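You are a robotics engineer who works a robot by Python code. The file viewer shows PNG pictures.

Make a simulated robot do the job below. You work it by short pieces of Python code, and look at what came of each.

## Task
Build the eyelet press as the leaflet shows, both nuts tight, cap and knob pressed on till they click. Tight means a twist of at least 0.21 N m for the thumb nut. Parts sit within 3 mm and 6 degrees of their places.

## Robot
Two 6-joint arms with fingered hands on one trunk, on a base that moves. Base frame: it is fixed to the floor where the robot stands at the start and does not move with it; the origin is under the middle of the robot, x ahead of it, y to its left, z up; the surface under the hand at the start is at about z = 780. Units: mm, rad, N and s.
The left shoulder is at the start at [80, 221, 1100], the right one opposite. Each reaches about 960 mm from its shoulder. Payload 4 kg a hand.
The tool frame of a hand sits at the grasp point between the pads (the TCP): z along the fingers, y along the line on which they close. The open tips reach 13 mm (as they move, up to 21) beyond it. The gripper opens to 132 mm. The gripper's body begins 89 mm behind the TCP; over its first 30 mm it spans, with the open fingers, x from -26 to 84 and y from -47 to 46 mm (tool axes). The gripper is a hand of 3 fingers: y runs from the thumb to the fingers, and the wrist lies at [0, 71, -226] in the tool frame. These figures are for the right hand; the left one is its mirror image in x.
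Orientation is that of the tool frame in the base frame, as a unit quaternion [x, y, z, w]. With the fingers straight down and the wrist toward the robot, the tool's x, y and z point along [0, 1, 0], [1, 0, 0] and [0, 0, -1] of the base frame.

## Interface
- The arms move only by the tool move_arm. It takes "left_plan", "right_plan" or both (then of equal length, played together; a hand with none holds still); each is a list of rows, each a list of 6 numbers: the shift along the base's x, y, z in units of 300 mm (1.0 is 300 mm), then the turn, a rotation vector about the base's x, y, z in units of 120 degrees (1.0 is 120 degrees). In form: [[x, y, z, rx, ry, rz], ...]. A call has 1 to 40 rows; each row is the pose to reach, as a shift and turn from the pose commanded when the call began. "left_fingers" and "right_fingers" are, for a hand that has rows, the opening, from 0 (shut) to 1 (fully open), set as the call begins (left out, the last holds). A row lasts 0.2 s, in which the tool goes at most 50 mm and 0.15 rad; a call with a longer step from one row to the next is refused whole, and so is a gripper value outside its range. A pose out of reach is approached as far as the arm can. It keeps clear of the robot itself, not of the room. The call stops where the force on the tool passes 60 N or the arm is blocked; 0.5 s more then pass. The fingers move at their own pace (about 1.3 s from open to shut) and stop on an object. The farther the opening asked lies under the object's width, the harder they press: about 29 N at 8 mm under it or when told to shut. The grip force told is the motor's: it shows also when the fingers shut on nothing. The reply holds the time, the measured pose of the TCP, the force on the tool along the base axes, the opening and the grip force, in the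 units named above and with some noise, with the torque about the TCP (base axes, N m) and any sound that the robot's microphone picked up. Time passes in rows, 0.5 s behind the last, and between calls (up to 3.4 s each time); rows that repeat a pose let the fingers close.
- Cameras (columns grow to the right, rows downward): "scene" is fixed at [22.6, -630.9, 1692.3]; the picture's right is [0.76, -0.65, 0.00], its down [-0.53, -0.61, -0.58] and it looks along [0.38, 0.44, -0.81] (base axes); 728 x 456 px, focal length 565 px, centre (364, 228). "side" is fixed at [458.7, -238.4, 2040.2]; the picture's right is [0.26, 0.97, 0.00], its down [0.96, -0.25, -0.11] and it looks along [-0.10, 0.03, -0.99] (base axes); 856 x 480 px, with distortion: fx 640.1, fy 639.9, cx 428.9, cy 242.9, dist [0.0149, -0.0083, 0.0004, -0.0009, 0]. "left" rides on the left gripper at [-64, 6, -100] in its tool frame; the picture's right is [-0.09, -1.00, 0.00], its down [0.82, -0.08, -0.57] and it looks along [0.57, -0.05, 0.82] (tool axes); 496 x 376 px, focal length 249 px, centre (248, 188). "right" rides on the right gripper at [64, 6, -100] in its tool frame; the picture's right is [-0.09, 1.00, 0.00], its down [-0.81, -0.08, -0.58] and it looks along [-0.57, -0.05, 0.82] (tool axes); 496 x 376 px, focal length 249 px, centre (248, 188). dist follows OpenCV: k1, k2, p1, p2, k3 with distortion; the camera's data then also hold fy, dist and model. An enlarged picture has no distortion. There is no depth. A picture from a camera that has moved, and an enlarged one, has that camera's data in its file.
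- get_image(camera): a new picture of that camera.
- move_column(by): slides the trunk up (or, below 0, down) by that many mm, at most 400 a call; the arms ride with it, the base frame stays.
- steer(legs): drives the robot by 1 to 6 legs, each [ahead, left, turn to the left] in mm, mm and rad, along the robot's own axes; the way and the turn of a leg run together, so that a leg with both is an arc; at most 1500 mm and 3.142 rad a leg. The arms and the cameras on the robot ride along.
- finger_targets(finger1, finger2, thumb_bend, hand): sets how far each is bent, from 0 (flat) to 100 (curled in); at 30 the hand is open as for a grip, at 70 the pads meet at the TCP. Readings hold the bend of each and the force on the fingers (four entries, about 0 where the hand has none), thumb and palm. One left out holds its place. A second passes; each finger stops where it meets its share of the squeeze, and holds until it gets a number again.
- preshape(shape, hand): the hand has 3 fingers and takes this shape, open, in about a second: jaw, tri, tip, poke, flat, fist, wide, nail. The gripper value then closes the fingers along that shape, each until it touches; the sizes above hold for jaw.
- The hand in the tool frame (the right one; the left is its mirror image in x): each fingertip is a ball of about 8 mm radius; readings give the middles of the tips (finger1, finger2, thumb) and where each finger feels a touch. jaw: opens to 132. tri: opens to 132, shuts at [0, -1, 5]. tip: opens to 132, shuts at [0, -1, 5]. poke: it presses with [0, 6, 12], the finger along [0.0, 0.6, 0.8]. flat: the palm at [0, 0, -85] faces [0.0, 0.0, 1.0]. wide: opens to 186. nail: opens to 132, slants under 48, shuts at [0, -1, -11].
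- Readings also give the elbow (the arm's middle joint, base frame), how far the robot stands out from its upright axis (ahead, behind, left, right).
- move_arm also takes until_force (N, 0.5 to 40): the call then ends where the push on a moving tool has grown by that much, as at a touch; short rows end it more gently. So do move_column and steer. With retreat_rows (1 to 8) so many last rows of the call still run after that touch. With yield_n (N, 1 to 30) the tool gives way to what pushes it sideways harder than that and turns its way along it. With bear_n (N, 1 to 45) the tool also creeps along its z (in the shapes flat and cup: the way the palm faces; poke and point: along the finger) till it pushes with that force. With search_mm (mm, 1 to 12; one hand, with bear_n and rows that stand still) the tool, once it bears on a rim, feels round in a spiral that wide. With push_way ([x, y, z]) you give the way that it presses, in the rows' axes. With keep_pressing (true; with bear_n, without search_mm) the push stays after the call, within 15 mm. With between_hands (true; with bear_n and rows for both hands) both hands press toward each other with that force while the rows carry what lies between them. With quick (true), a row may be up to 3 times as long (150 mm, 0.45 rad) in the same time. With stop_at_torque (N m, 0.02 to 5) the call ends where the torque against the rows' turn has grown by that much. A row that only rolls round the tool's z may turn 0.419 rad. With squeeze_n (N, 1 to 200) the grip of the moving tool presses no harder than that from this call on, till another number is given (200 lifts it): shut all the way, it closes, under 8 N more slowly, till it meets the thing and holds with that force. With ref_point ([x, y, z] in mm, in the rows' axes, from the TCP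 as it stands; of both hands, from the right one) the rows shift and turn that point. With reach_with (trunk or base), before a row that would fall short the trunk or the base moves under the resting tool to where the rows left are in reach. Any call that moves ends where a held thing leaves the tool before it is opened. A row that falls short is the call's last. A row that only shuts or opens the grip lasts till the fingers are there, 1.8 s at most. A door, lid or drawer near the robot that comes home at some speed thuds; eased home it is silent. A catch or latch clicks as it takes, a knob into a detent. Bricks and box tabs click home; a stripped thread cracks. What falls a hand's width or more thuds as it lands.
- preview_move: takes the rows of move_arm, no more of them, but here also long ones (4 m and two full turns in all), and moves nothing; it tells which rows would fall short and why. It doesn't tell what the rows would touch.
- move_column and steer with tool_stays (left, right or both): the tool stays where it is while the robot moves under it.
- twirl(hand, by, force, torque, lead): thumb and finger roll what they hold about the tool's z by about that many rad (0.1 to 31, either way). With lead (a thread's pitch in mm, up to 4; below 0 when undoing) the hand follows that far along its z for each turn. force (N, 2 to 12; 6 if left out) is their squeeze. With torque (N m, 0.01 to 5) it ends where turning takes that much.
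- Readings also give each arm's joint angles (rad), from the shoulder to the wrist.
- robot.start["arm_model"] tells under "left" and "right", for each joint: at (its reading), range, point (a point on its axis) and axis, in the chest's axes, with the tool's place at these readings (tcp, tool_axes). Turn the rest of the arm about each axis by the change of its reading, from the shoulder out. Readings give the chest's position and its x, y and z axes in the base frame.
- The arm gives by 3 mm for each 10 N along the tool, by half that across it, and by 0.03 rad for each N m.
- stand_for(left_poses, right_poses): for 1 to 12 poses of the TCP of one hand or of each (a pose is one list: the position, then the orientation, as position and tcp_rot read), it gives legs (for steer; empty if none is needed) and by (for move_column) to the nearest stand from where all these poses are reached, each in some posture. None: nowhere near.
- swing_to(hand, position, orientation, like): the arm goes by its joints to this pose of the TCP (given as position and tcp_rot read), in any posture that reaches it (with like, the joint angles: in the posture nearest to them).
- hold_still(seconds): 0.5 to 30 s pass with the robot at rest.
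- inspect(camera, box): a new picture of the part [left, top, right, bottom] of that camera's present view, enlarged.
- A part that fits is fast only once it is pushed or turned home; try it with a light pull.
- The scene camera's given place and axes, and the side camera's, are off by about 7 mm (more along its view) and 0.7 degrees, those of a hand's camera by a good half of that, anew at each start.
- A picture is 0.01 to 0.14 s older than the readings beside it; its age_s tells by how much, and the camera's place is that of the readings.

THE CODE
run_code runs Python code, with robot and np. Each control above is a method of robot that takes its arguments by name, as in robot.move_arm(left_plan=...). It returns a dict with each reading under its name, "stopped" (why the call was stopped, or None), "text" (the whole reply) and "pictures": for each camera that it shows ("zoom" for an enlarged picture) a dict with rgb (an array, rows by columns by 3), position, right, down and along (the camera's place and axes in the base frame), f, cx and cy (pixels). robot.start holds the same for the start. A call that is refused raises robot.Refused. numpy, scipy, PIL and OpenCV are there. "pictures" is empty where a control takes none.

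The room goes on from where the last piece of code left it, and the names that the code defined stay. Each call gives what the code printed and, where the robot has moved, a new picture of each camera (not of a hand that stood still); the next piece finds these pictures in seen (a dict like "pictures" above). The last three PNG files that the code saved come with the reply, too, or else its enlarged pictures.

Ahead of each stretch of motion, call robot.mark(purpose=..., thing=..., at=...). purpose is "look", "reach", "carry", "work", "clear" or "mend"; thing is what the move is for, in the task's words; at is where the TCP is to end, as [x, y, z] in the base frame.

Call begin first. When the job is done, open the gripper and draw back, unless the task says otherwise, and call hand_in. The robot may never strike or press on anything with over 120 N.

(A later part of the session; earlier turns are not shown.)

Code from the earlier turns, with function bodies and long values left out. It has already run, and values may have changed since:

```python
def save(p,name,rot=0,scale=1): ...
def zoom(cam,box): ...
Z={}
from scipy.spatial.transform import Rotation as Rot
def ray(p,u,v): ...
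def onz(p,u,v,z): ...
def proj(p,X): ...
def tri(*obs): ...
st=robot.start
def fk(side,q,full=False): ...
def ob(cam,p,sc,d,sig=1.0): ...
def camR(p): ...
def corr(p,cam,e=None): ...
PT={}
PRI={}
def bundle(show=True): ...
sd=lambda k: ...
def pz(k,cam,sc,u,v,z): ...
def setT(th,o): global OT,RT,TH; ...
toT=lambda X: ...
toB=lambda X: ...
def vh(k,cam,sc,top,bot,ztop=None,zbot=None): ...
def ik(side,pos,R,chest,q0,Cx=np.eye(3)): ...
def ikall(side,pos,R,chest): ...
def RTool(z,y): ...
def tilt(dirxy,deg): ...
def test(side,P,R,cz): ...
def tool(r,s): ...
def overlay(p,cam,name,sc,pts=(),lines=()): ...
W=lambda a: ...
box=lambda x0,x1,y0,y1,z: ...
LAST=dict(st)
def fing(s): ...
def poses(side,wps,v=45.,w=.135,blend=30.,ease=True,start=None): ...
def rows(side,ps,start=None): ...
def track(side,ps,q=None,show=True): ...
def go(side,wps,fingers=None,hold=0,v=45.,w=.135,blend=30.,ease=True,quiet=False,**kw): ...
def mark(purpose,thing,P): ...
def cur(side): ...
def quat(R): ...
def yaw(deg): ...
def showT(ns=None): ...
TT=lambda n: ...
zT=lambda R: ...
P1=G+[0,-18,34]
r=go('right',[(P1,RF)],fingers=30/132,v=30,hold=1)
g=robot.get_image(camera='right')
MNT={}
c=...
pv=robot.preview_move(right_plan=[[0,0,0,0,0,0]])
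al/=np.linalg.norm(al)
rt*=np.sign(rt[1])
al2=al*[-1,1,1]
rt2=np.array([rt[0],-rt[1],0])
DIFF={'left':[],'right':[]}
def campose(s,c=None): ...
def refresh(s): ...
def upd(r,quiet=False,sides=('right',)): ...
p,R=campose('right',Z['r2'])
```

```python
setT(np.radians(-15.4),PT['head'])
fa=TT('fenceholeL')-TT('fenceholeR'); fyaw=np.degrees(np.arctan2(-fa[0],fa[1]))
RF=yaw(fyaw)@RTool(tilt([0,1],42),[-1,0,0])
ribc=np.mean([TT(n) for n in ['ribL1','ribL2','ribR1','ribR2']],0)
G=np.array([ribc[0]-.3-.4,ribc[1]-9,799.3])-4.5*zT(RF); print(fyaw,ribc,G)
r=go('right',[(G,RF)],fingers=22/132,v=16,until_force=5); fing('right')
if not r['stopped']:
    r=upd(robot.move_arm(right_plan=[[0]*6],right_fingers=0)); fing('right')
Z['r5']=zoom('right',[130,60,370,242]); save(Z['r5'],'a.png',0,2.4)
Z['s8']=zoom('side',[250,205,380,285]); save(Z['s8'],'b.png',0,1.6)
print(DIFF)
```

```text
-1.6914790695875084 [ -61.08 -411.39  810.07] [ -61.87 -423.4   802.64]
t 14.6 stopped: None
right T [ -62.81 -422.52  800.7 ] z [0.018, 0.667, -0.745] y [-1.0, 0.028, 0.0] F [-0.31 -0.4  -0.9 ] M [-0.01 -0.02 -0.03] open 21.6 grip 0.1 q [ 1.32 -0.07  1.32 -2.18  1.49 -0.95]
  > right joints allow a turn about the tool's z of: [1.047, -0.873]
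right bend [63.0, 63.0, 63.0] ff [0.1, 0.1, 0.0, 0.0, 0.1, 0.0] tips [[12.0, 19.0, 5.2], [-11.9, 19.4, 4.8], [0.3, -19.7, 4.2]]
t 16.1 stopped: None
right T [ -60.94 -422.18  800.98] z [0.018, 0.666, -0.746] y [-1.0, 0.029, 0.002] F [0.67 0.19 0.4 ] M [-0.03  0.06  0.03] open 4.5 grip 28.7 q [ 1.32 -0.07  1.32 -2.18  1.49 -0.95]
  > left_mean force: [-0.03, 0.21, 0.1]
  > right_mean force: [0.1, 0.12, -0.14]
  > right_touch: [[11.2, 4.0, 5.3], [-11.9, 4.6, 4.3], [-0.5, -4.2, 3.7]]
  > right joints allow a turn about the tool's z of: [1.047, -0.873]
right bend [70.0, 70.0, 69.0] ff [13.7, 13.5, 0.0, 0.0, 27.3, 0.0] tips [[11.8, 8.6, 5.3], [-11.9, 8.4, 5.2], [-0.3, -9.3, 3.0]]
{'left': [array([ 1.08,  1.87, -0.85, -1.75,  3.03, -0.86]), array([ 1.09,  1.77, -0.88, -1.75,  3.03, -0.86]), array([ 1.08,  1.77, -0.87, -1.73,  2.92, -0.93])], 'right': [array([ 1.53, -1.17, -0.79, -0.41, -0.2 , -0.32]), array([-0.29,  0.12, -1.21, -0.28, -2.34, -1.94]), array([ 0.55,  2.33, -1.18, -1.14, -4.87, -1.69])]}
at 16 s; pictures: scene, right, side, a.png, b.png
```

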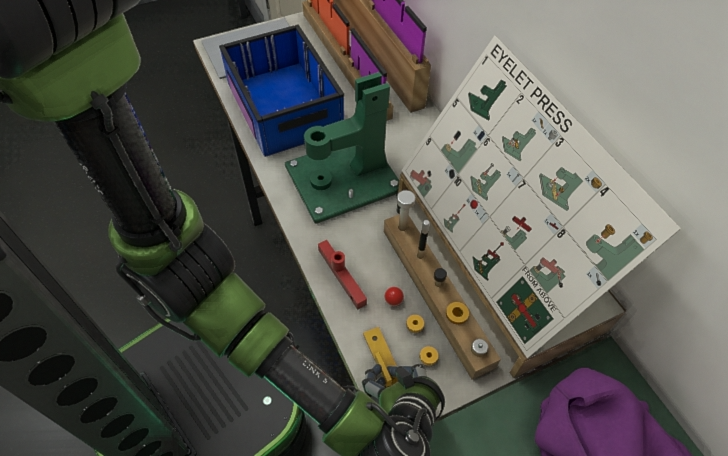

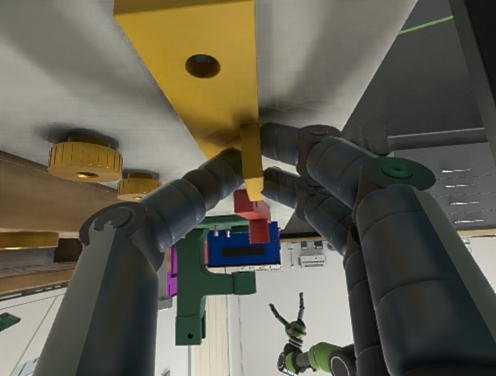

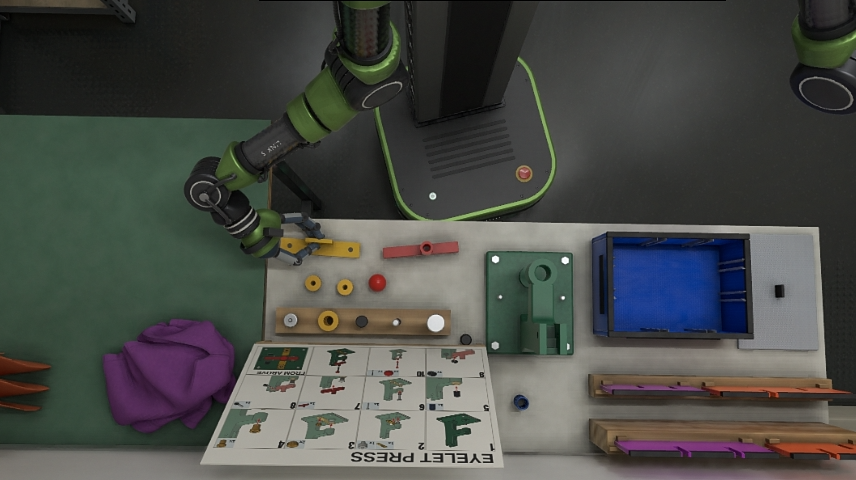

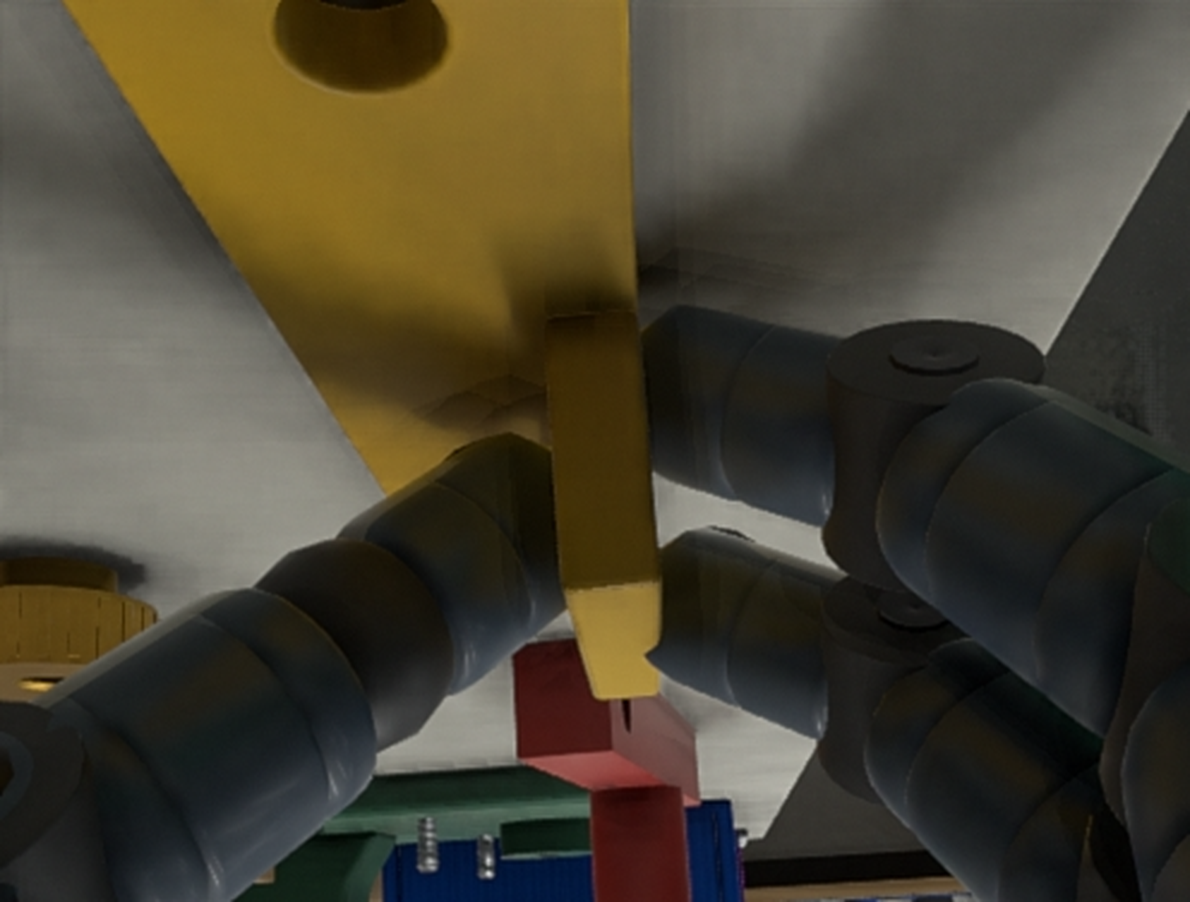

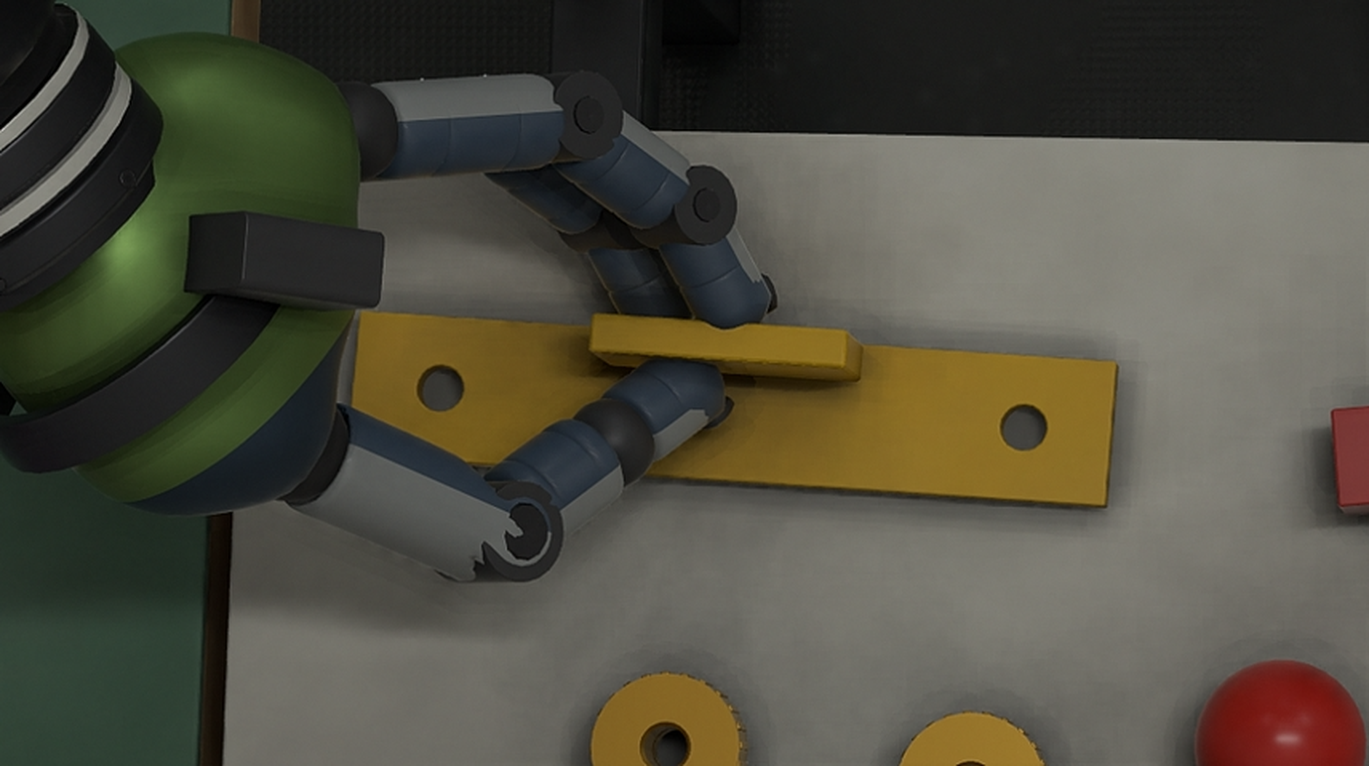

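```python
def avgpose(a,b,w=.5):
    return a[0]*(1-w)+b[0]*w,(Rot.from_rotvec(w*Rot.from_matrix(b[1]@a[1].T).as_rotvec()).as_matrix()@a[1])
def settool(s,P): LAST[s+'_position']=list(P[0]); LAST[s+'_tcp_rot']=quat(P[1])
MEAS={}
def upd(r,quiet=False,sides=('right',),cmd=None):
    old={s:tool(LAST,s) for s in('left','right')}
    LAST.update({k:v for k,v in r.items() if k!='pictures'})
    for s in('left','right'):
        m=avgpose(tool(r,s),campose(s)); MEAS[s]=m
        c=(cmd or {}).get(s) if s in sides else old[s]
        if c is not None and not (r.get('stopped') and s in sides) and np.linalg.norm(c[0]-m[0])<3 and Rot.from_matrix(c[1]@m[1].T).magnitude()<.02: m=avgpose(c,m,.35 if s in sides else .1)
        settool(s,m)
    if not quiet:
        print('t',r.get('t'),'stopped:',r.get('stopped'))
        for s in sides:
            p,R=MEAS[s]
            print(s,'T',toT(p),'z',(RT.T@R[:,2]).round(3).tolist(),'y',(RT.T@R[:,1]).round(3).tolist(),'F',RT.T@np.array(LAST[s+'_force']),'M',RT.T@np.array(LAST[s+'_moment']),'open',LAST[s+'_opening'],'grip',LAST[s+'_finger_force'],'q',np.array(LAST[s+'_joint angles'])[[0,1,3,4,5,6]])
        known=tuple(k for k in st if k not in('text','stopped','pictures'))
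        for l in r['text'].split('\n'):
            if l.split(':')[0] not in known and not(l.startswith('left') and 'left' not in sides) and not (l.startswith('right') and 'right' not in sides): print('  >',l)
    return r
def go(side,wps,fingers=None,hold=0,v=45.,w=.135,blend=30.,ease=True,quiet=False,**kw):
    ps=poses(side,wps,v,w,blend,ease); rw=rows(side,ps); rw+=[rw[-1]]*hold
    a={side+'_plan':rw}
    if fingers is not None: a[side+'_fingers']=float(fingers)
    return upd(robot.move_arm(**a,**kw),quiet,(side,),None if 'bear_n' in kw else {side:ps[-1]})
def grip(side,f,n=1,**kw):
    r=upd(robot.move_arm(**{side+'_plan':[[0]*6]*n,side+'_fingers':float(f)},**kw),False,(side,),None if 'bear_n' in kw else {side:tool(LAST,side)}); fing(side); return r
settool('right',(toB([-61.6,-422.6,801.4]),avgpose(tool(r,'right'),campose('right'))[1]))
pG,RG=tool(LAST,'right')
def ontoolplane(k,cam,sc,u,v,ax,val,P):
    o,d=ray(corr(Z[k],cam),(u+.5)/sc-.5,(v+.5)/sc-.5); o=(o-P[0])@P[1]; d=d@P[1]; return o+d*(val-o[ax])/d[ax]
for n,(u,v,x) in dict(fb=(365,135,-12),k1=(590,115,-22),k2=(707,203,-22),ft=(728,285,-12),tb=(318,450,0),tk1=(522,530,-11),tk2=(615,440,0),tt=(675,402,0),blk1=(383,235,-45),blk2=(190,215,-45),palm1=(200,35,0),palm2=(170,512,0)).items(): print(n,ontoolplane('s8','side',1.6,u,v,0,x,(pG,RG)),end='; ')
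hR=pz('s8','side',1.6,441,388,785.9); hL=pz('s8','side',1.6,1023,427,785.9); print(toT(hR),toT(hL))
FH=[(hR-pG)@RG,(hL-pG)@RG]; print(FH)
```

```text
fb [-12.    30.37 -86.29]; k1 [-22.    40.04 -41.09]; k2 [-22.    26.52 -10.85]; ft [-12.    12.18   3.74]; tb [  0.   -29.87 -83.41]; tk1 [-11.   -41.82 -42.33]; tk2 [  0.   -20.76 -12.75]; tt [  0.   -11.53   1.7 ]; blk1 [ -45.      7.13 -103.94]; blk2 [ -45.      5.46 -145.89]; palm1 [   0.     46.06 -116.72]; palm2 [   0.    -44.83 -115.45]; [ -53.39 -472.41  785.9 ] [ -47.67 -352.61  785.9 ]
[array([ 47.22,  -9.64, -21.59]), array([-42.  , -11.97,  58.54])]
at 16 s; pictures: none, as the robot has not moved
```

```python
def handspheres(side,op,ys=None):
    S=[]
    def cap(a,b,r0,r1,n,nm):
        for t in np.linspace(0,1,n): S.append((np.array(a)*(1-t)+np.array(b)*t,r0*(1-t)+r1*t,nm))
    for i,(x,sg,nm) in enumerate([(12,1,'f1'),(-12,1,'f2'),(0,-1,'th')]):
        y=op/2+8 if ys is None else ys[i]; I=lambda v:np.interp(y,[8,12,25,74],v); e=1.0 if sg<0 else 0
        b=[x,sg*30,-86];k1=[x,sg*I([38,40,47,59]),I([-41,-41,-42,-47])];k2=[x,sg*I([23,26.5,37.5,72]),I([-10,-11,-13,-16])];t=[x,sg*y,4.6]
        cap(b,k1,11+e,11.5+e,6,nm);cap(k1,k2,10+e,10+e,5,nm);cap(k2,t,9+e,8.2,4,nm+'tip')
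    for y in(-20,-10,0,10,20):
        for z in(-112,-124): S.append((np.array([0,y,z]),27,'palm'))
    for z in(-114,-125,-136): S.append((np.array([-36,7,z]),12,'blk'))
    cap([0,8,-150],[0,71,-226],38,48,6,'wrist')
    for x in(40,56,72):
        for z in(-101,-114): S.append((np.array([x,6,z]),17,'cam'))
    P=np.array([s[0] for s in S],float)
    if side=='left': P[:,0]*=-1
    return P,np.array([s[1] for s in S]),[s[2] for s in S]
def sbox(lo,hi):
    lo=np.array(lo,float);hi=np.array(hi,float)
    def f(P):
        q=np.abs(P-(lo+hi)/2)-(hi-lo)/2; return np.linalg.norm(np.maximum(q,0),axis=1)+np.minimum(q.max(1),0)
    return f
def scyl(x,y,r,z0,z1):
    def f(P):
        q=np.c_[np.hypot(P[:,0]-x,P[:,1]-y)-r,np.abs(P[:,2]-(z0+z1)/2)-(z1-z0)/2]; return np.linalg.norm(np.maximum(q,0),axis=1)+np.minimum(q.max(1),0)
    return f
def sleaf():
    a=TT('lfBR');b=TT('lfTR');u=np.array([b[0]-a[0],0,b[2]-a[2]]);L=np.linalg.norm(u);u/=L;n=np.array([u[2],0,-u[0]]);B=sbox([-8,a[1],0],[L,TT('lfTL')[1]+3,12])
    return lambda P:B(np.c_[(P-a)@u,P[:,1],(P-a)@n])
showT(['ramtop','rodtop','pintop','bush','anviltip','knob','nutL','nutR','leverboss','levR1','levR2','leverend1','rackc1','rackc2','rackc3','lfBR','lfTL','boxFR','boxBR','pinholeR','forkRo','forkLo','forkRob','studL','studR'])
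ROOM=dict(table=sbox([-108,-520,740],[335,580,781.3]),green=sbox([-330,-1200,740],[335,-520,781]),plate=sbox([-50,-84,780],[150,84,796.5]),boss=scyl(0,0,22.5,790,810.6),head=scyl(0,0,25,893,931),arm=sbox([15,-19.5,896],[90,19.5,930]),col=sbox([78,-19.5,790],[136,19.5,975]),foot=sbox([72,-19.5,790],[143,19.5,815]),fork=sbox([86,-22,970],[135,22,1017]),
 box=sbox([-80,124,780],[112,390,891]),leaf=sleaf(),leg=sbox([122,-112,780],[250,-97,866]),rack=sbox([66,-487,780],[114,-156,820.2]),ram=scyl(*TT('ramtop')[:2],17,820,912),rod=scyl(*TT('rodtop')[:2],7,820,925),pin=scyl(*TT('pintop')[:2],12,820,858),bush=scyl(*TT('bush')[:2],19,820,829.4),
 lever=sbox([-70,-290,780],[-30,-138,804.5]),levboss=scyl(*TT('leverboss')[:2],13,800,834.2),knob=scyl(*TT('knob')[:2],17,780,812),nutL=scyl(*TT('nutL')[:2],15,780,797),nutR=scyl(*TT('nutR')[:2],15,780,797),wall=sbox([335,-1500,0],[400,1500,2500]),div1=sbox([185,114,780],[232,560,930]),div2=sbox([265,114,780],[335,600,1010]))
def clear(side,ps,op,skip=(),n=4,Q=None,ys=None,ret=False):
    P,r,nm=handspheres(side,op,ys); best={}
    for i,(p,R) in enumerate(ps):
        X=toT(P@R.T+p); rr=r; nn=nm
        if Q is not None:
            pts=fk(side,Q[i],True)[2]+LAST['chest position']; t=np.linspace(0,1,8)[:,None]
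            X=np.vstack([X,toT(pts[5]*(1-t)+pts[3]*t),toT(pts[3]*(1-t)+pts[1]*t)]); rr=np.r_[r,np.linspace(42,62,8),[62]*8]; nn=nm+['fore']*8+['upper']*8
        for k,f in ROOM.items():
            if k in skip: continue
            d=f(X)-rr; j=d.argmin()
            if k not in best or d[j]<best[k][0]: best[k]=(round(float(d[j]),1),nn[j],i)
    o=sorted(best.items(),key=lambda a:a[1][0])
    if ret: return o
    print('clear:',o[:n])
def plan(side,wps,op,skip=(),**kw):
    ps=poses(side,wps,**kw); Q=track(side,ps); clear(side,ps,op,skip,Q=Q,n=6); return ps
hRt,hLt=toT(hR),toT(hL); d=hLt-hRt; dy=-np.degrees(np.arctan2(-d[0],d[1])); RP=yaw(dy)@RG
mid=(TT('studL')+TT('studR'))/2; off=RT.T@(RP@(FH[0]+FH[1])/2); FP=np.array([mid[0]-off[0],mid[1]-off[1],toT(pG)[2]-781.3+820.5]); print(dy,FP)
G0=toT(pG)
wps=[(G0+[0,0,75],None),([-50,-130,868],RP),([FP[0]-8,-45,FP[2]+4],RP),(FP,RP)]
ps=plan('right',wps,7,skip=['table'],blend=18)
print([ (toT(p+R@FH[1]).round()).tolist() for p,R in ps])
```

```text
ramtop [  90.82 -184.14  911.68] | rodtop [  90.83 -254.67  925.09] | pintop [  91.07 -319.66  857.87] | bush [  91.17 -385.25  829.4 ] | anviltip [  91.03 -454.62  839.51] | knob [  17.07 -297.2   794.18] | nutL [  26.87 -359.49  797.09] | nutR [  20.15 -421.62  797.08] | leverboss [ -49.7  -202.83  834.22] | levR1 [ -50.75 -288.09  804.47] | levR2 [ -31.36 -285.93  804.05] | leverend1 [ -65.96 -142.47  804.44] | rackc1 [  67.76 -484.94  820.15] | rackc2 [ 115.67 -484.54  820.25] | rackc3 [  66.62 -154.92  820.28] | lfBR [ 134.38 -511.05  867.34] | lfTL [ 282.61  -91.14 1125.9 ] | boxFR [-79.42 123.63 891.22] | boxBR [109.49 125.12 890.51] | pinholeR [ 105.08  -21.33 1000.75] | forkRo [  86.49  -20.76 1016.64] | forkLo [  86.42   22.25 1016.42] | forkRob [ 134.87  -20.78 1016.49]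 | studL [ 39.97  59.97 816.57] | studR [ 40.19 -59.96 816.57] | 
2.7347507862976506 [ 29.5  -10.61 840.6 ]
13 rows, max err 0.0 qmin [-0.18 -0.5   1.41 -2.69  0.47 -0.89] qmax [ 1.31 -0.09  1.87 -2.16  1.59  0.4 ] qend [-0.18 -0.2   1.57 -2.69  0.47  0.4 ] max dq 0.23
clear: [('head', (2.3, 'f2', 12)), ('col', (6.1, 'th', 12)), ('boss', (10.5, 'f1tip', 12)), ('levboss', (17.1, 'f1tip', 6)), ('arm', (17.6, 'th', 12)), ('plate', (24.5, 'f1tip', 12))]
[[-48.0, -353.0, 806.0], [-48.0, -352.0, 846.0], [-47.0, -316.0, 860.0], [-45.0, -272.0, 859.0], [-44.0, -227.0, 857.0], [-43.0, -183.0, 856.0], [-42.0, -138.0, 855.0], [-40.0, -94.0, 853.0], [-32.0, -51.0, 850.0], [-4.0, -18.0, 841.0], [24.0, 16.0, 832.0], [36.0, 44.0, 827.0], [40.0, 60.0, 825.0]]
at 16 s; pictures: none, as the robot has not moved
```

```python
mark('carry','fence',FP-[0,0,24])
r=go('right',[(G0+[0,0,75],None),([-50,-130,868],RP),([FP[0]-6,-50,FP[2]+4],RP),(FP+[0,-16,1],RP)],blend=18,v=42); fing('right')
Z['r6']=zoom('right',[110,20,400,240]); Z['r6']['grp']='r6'; save(Z['r6'],'a.png',0,3)
Z['s9']=zoom('side',[450,245,590,345]); save(Z['s9'],'b.png',0,2)
Z['c5']=zoom('scene',[285,130,405,225]); save(Z['c5'],'c.png',0,2)
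```

```text
t 17.6 stopped: stopped in row 6 (right hand): the held thing left the tool; the commanded pose is now the measured one
right T [ -58.21 -383.17  875.44] z [0.018, 0.663, -0.748] y [-1.0, 0.026, -0.001] F [-0.53 -0.35 -0.1 ] M [ 0.03 -0.01 -0.02] open 0.2 grip 29.3 q [ 1.24 -0.22  1.69 -2.18  1.55 -0.73]
  > right joints allow a turn about the tool's z of: [1.047, -0.873]
  > stopped in row 6 (right hand): the held thing left the tool; the commanded pose is now the measured one
right bend [71.0, 72.0, 70.0] ff [0.0, 0.0, 0.0, 0.1, 0.1, 0.0] tips [[11.6, 3.9, 5.8], [-12.3, 4.9, 5.3], [0.0, -1.9, 1.8]]
at 19 s; pictures: scene, right, side, a.png, b.png, c.png
```

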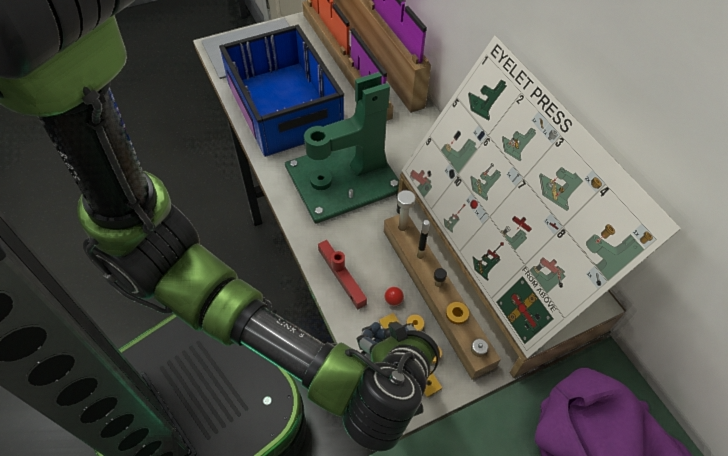

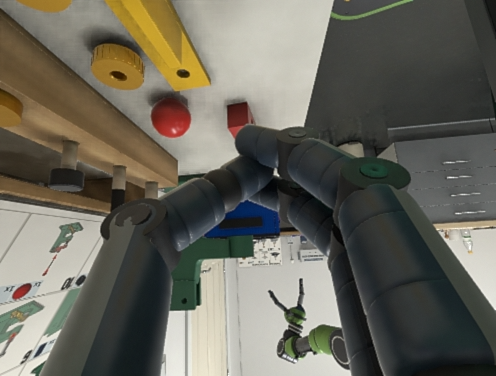

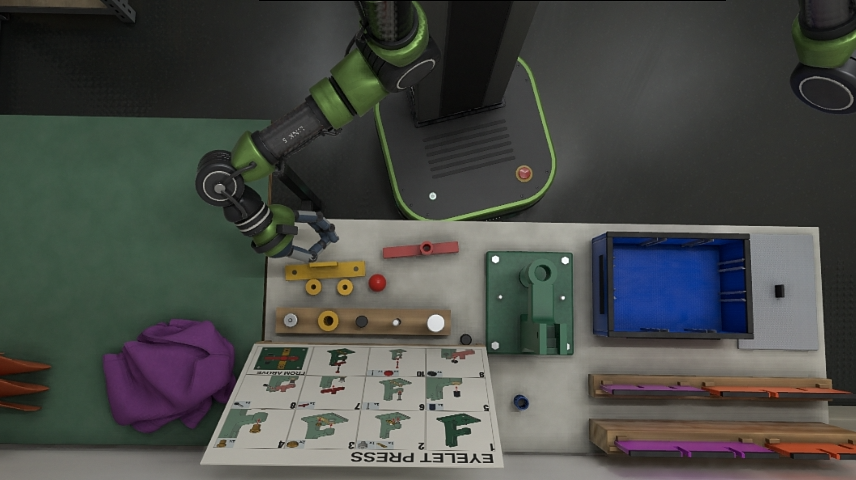

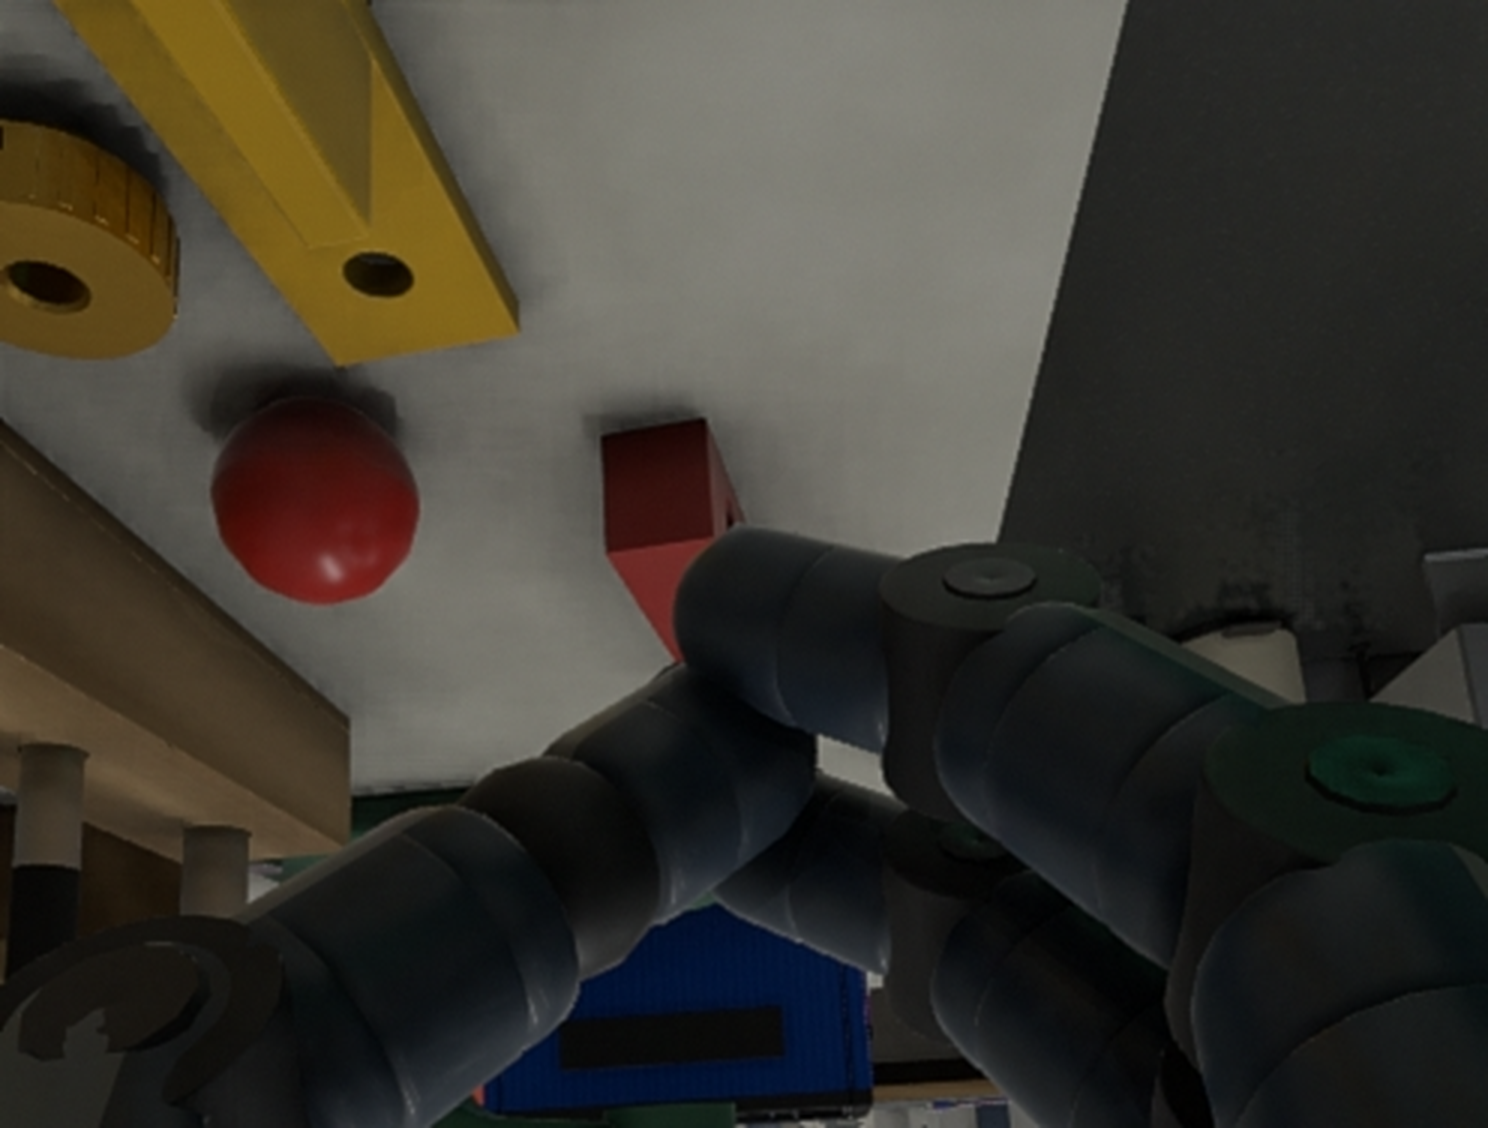

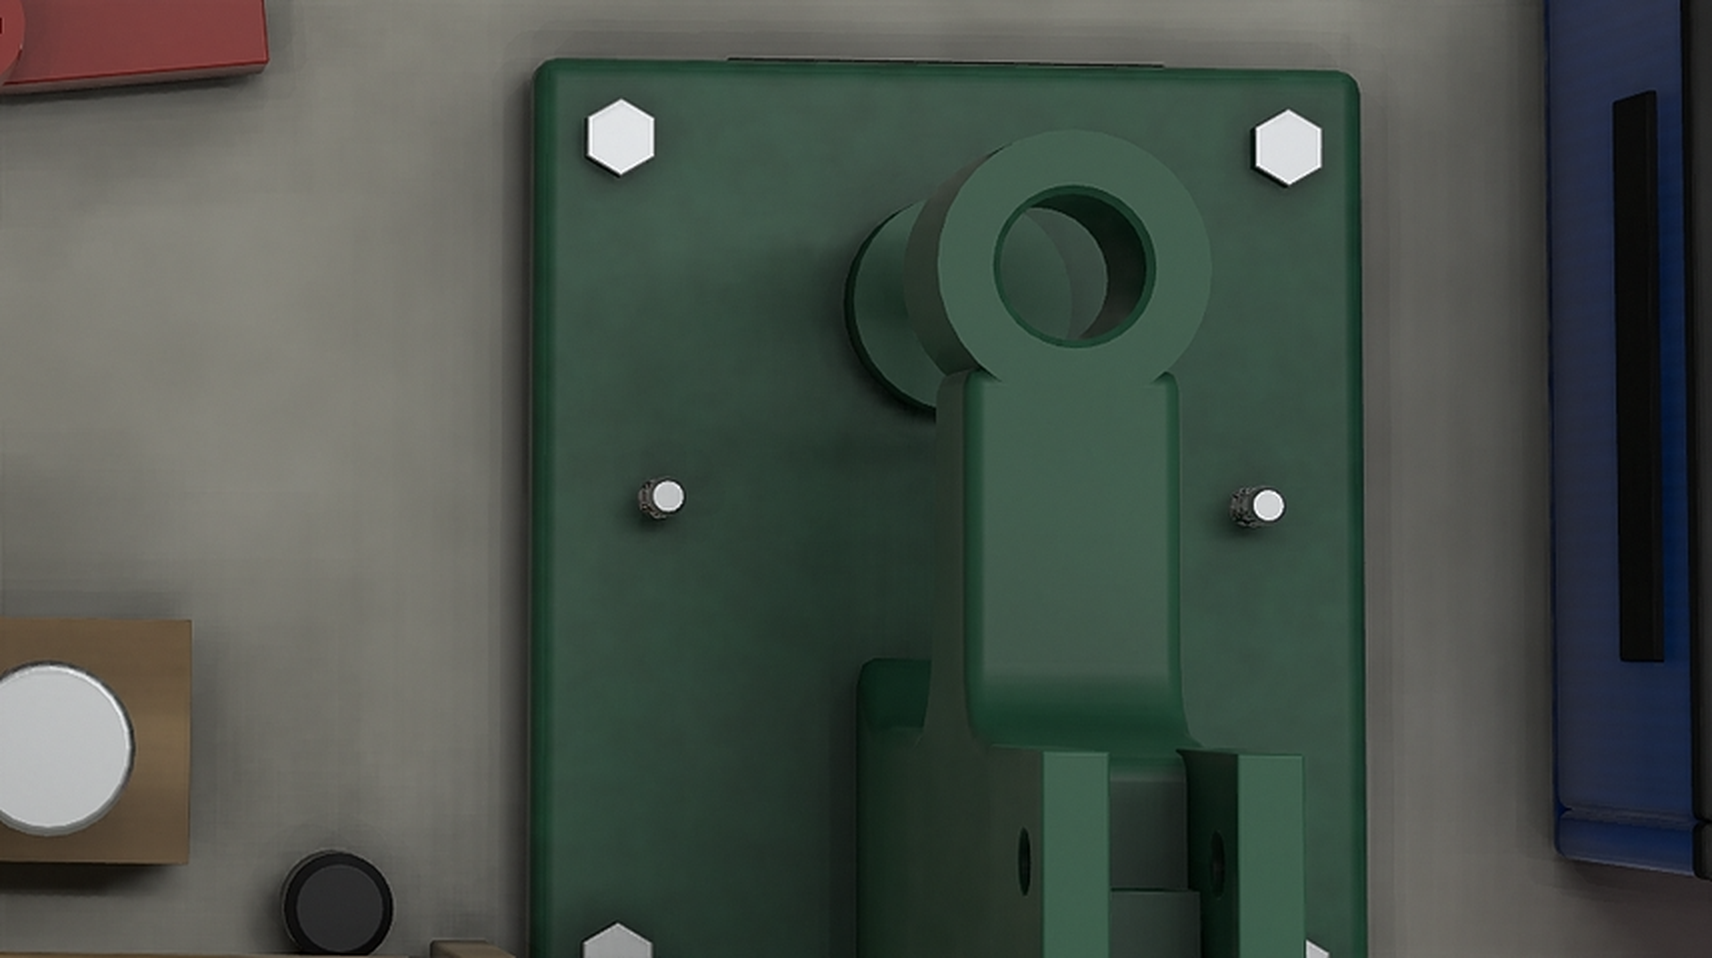

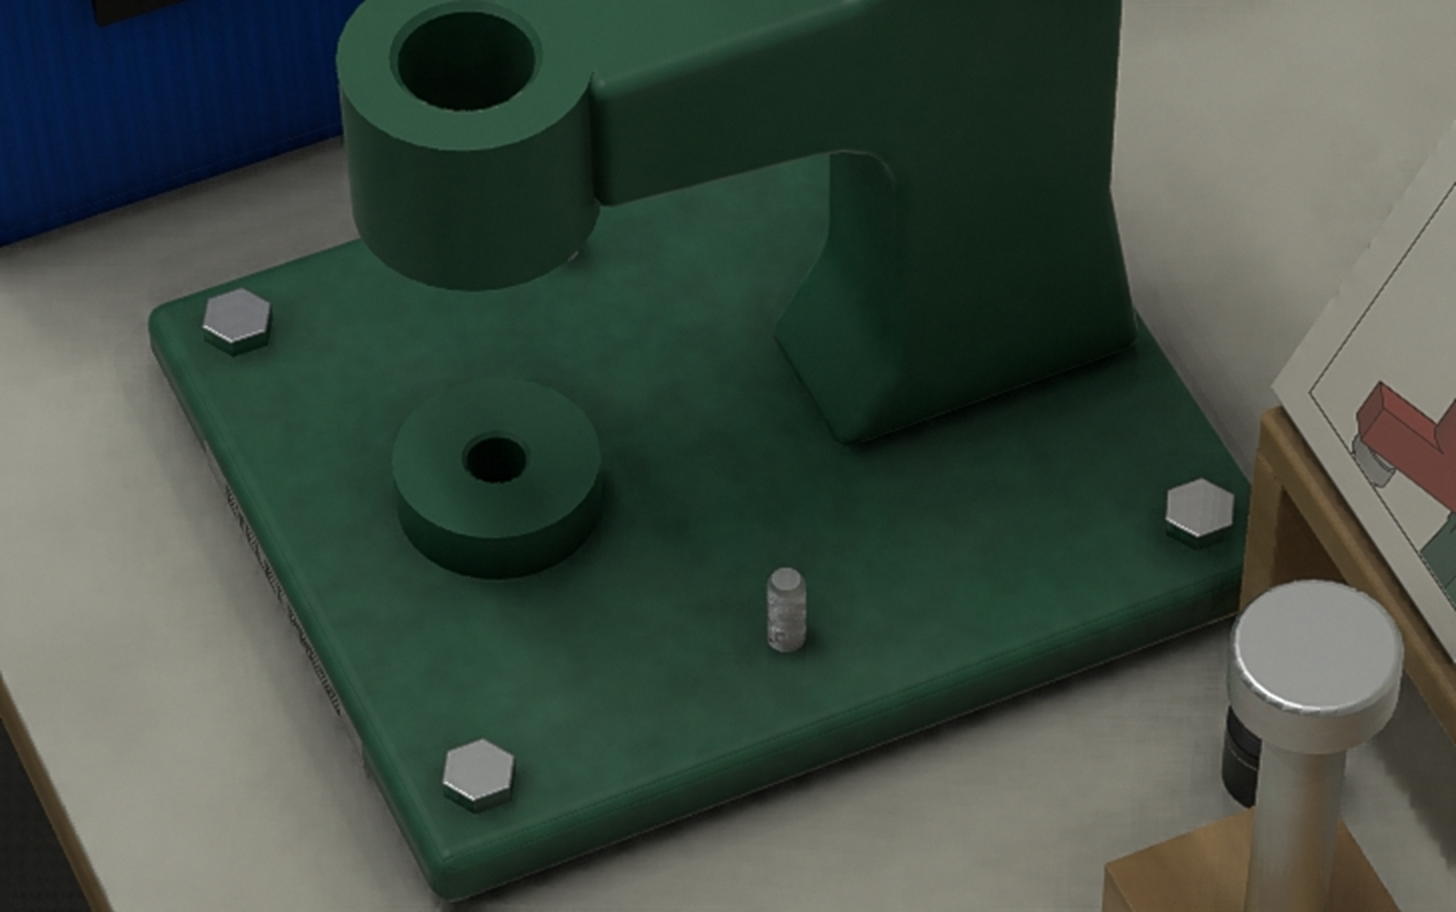

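```python
Z['s10']=zoom('side',[270,235,400,310]); save(Z['s10'],'a.png',0,2)
Z['r7']=zoom('right',[0,0,240,150]); save(Z['r7'],'b.png',0,2.4)
```

```text
at 22 s; pictures: a.png, b.png
```

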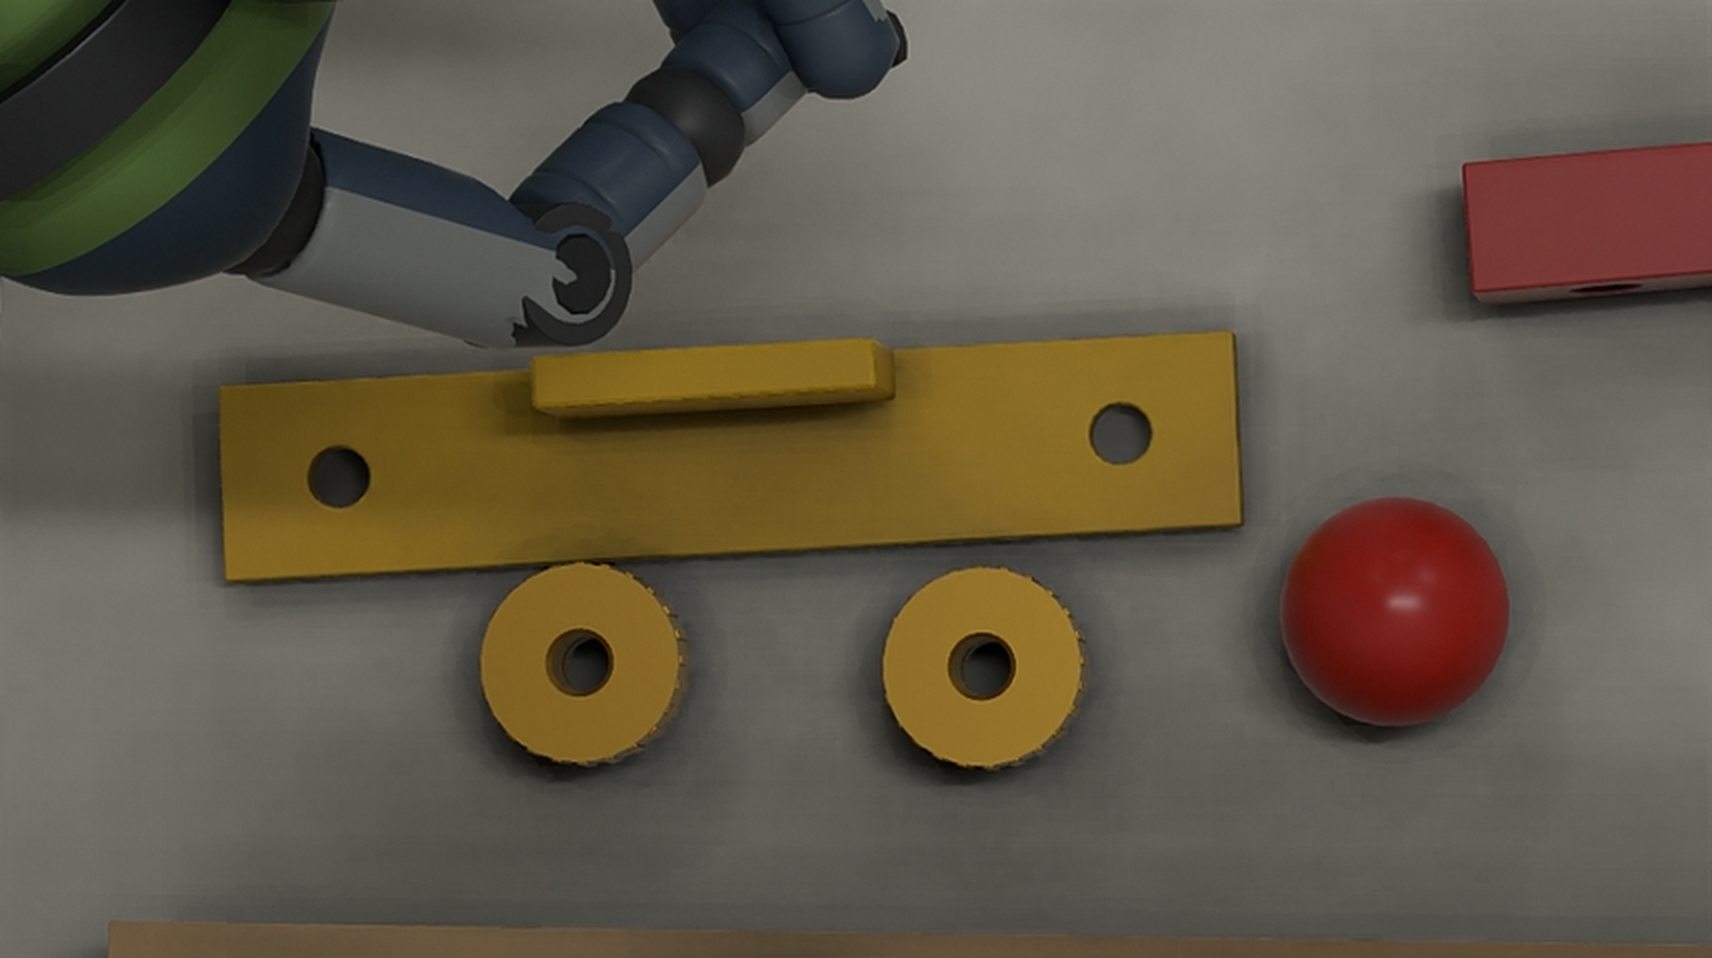

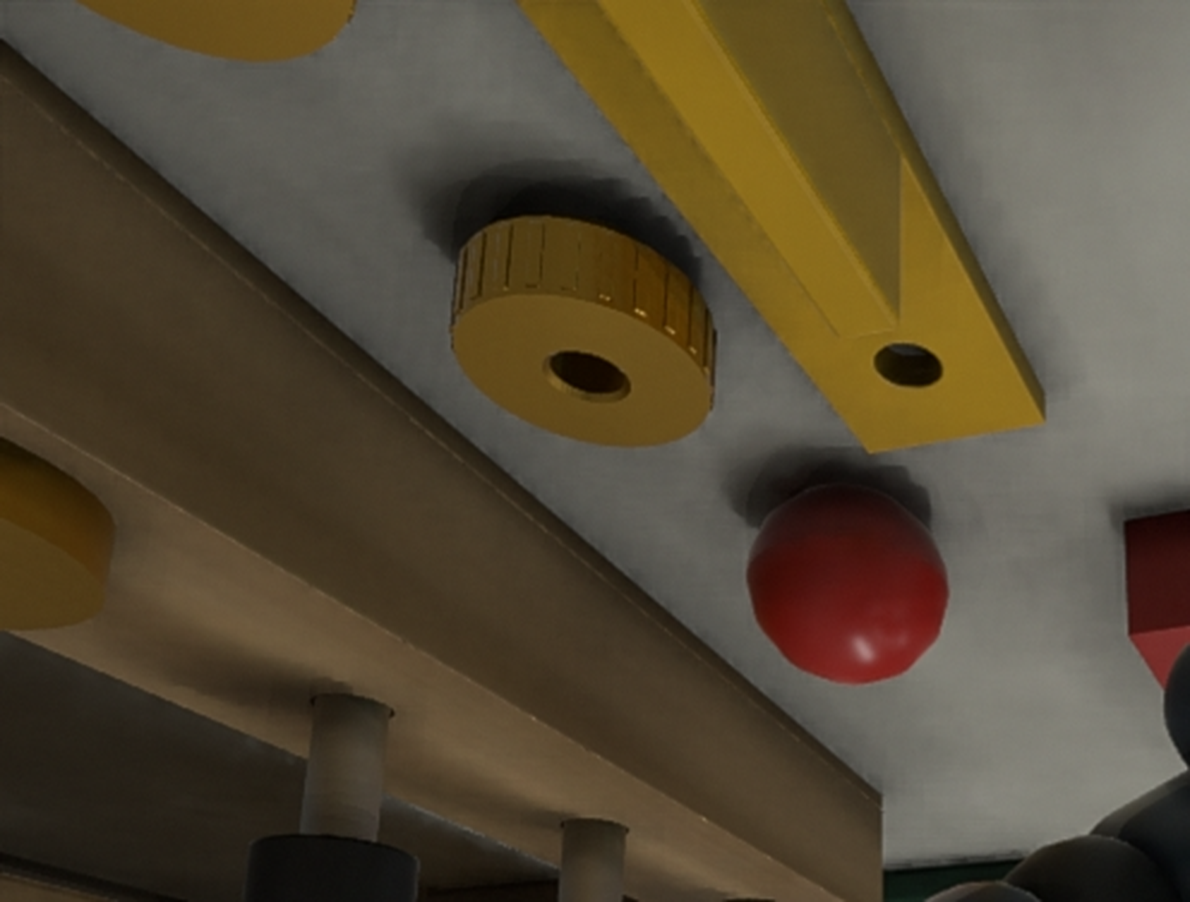

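```python
hR=pz('s10','side',2,339,477,785.9); hL=pz('s10','side',2,1121,433,785.9); hRt,hLt=toT(hR),toT(hL); d=hLt-hRt; fyaw=np.degrees(np.arctan2(-d[0],d[1]))
NUTR=toT(pz('s10','side',2,580,662,797.1)); NUTL=toT(pz('s10','side',2,982,666,797.1)); print(hRt,hLt,fyaw,NUTR,NUTL,toT(pz('s10','side',2,1395,611,794.2)))
ROOM['nutR']=scyl(*NUTR[:2],15,780,797)
ribc=np.mean([toT(pz('s10','side',2,u,v,810)) for u,v in[(534,357),(536,406),(874,339),(876,387)]],0); print(ribc)
RF=yaw(fyaw)@RTool(tilt([0,1],42),[-1,0,0])
G=ribc*[1,1,0]+yaw(fyaw)@[-.4,-10,0]+[0,0,798.8]-4.5*zT(RF); print(G)
wps=[(G+[0,-10,48],RF),(G,RF)]
ps=plan('right',wps,20,v=25,blend=15)
mark('mend','fence',G)
r=go('right',[(G+[0,-12,50],RF),(G+[0,-4,18],RF)],fingers=20/132,v=28,blend=15)
r=go('right',[(G,RF)],v=10,until_force=4); fing('right')
if not r['stopped']: r=grip('right',0,squeeze_n=9)
Z['r5']=zoom('right',[130,60,370,242]); save(Z['r5'],'a.png',0,2.4)
Z['s8']=zoom('side',[255,225,385,305]); save(Z['s8'],'b.png',0,1.6)
```

```text
[  -0.66 -460.61  785.9 ] [  -9.74 -340.75  785.9 ] 4.33255552240803 [  27.4  -420.62  797.1 ] [  26.85 -359.57  797.1 ] [  17.18 -297.26  794.2 ]
[ -16.17 -401.2   810.  ]
[ -15.58 -414.21  802.14]
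6 rows, max err 0.0 qmin [ 1.16 -0.18  1.23 -2.18  1.45 -0.92] qmax [ 1.22  0.02  1.65 -2.17  1.55 -0.73] qend [ 1.16  0.02  1.23 -2.17  1.45 -0.92] max dq 0.12
clear: [('nutR', (0.2, 'thtip', 5)), ('table', (1.2, 'f1tip', 5)), ('rack', (26.1, 'th', 5)), ('green', (31.0, 'cam', 5)), ('nutL', (32.9, 'thtip', 5)), ('bush', (50.1, 'th', 5))]
t 23.8 stopped: None
right T [ -13.94 -418.66  819.02] z [-0.052, 0.669, -0.741] y [-0.997, -0.075, 0.002] F [ 0.58  0.16 -0.4 ] M [0.02 0.01 0.02] open 19.5 grip 0.1 q [ 1.17  0.02  1.28 -2.17  1.49 -0.88]
  > right joints allow a turn about the tool's z of: [1.047, -1.047]
t 25.0 stopped: None
right T [ -16.6  -413.22  803.12] z [-0.052, 0.67, -0.741] y [-0.997, -0.075, 0.002] F [-0.25  0.14  0.2 ] M [0.02 0.01 0.01] open 19.5 grip 0.1 q [ 1.17  0.02  1.22 -2.17  1.45 -0.93]
  > right joints allow a turn about the tool's z of: [1.047, -1.047]
right bend [64.0, 64.0, 64.0] ff [0.0, 0.1, 0.1, 0.1, 0.0, 0.0] tips [[12.7, 18.1, 4.2], [-12.7, 16.7, 5.3], [0.6, -18.1, 3.6]]
t 26.4 stopped: None
right T [ -16.5  -412.93  802.75] z [-0.052, 0.668, -0.742] y [-0.997, -0.075, 0.002] F [-0.03  0.1  -0.2 ] M [ 0.02 -0.   -0.02] open 2.9 grip 8.7 q [ 1.17  0.02  1.22 -2.17  1.45 -0.93]
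  > right_mean force: [0.2, -0.23, 0.23]
  > right_touch: [[11.9, 3.3, 5.6], [-12.7, 3.7, 6.1], [0.0, -3.8, 3.9]]
  > right joints allow a turn about the tool's z of: [1.047, -1.047]
right bend [69.0, 69.0, 69.0] ff [4.1, 4.3, 0.0, 0.1, 9.0, 0.0] tips [[11.1, 10.1, 6.4], [-11.5, 10.4, 6.4], [0.9, -11.2, 4.3]]
at 26 s; pictures: scene, right, side, a.png, b.png
```

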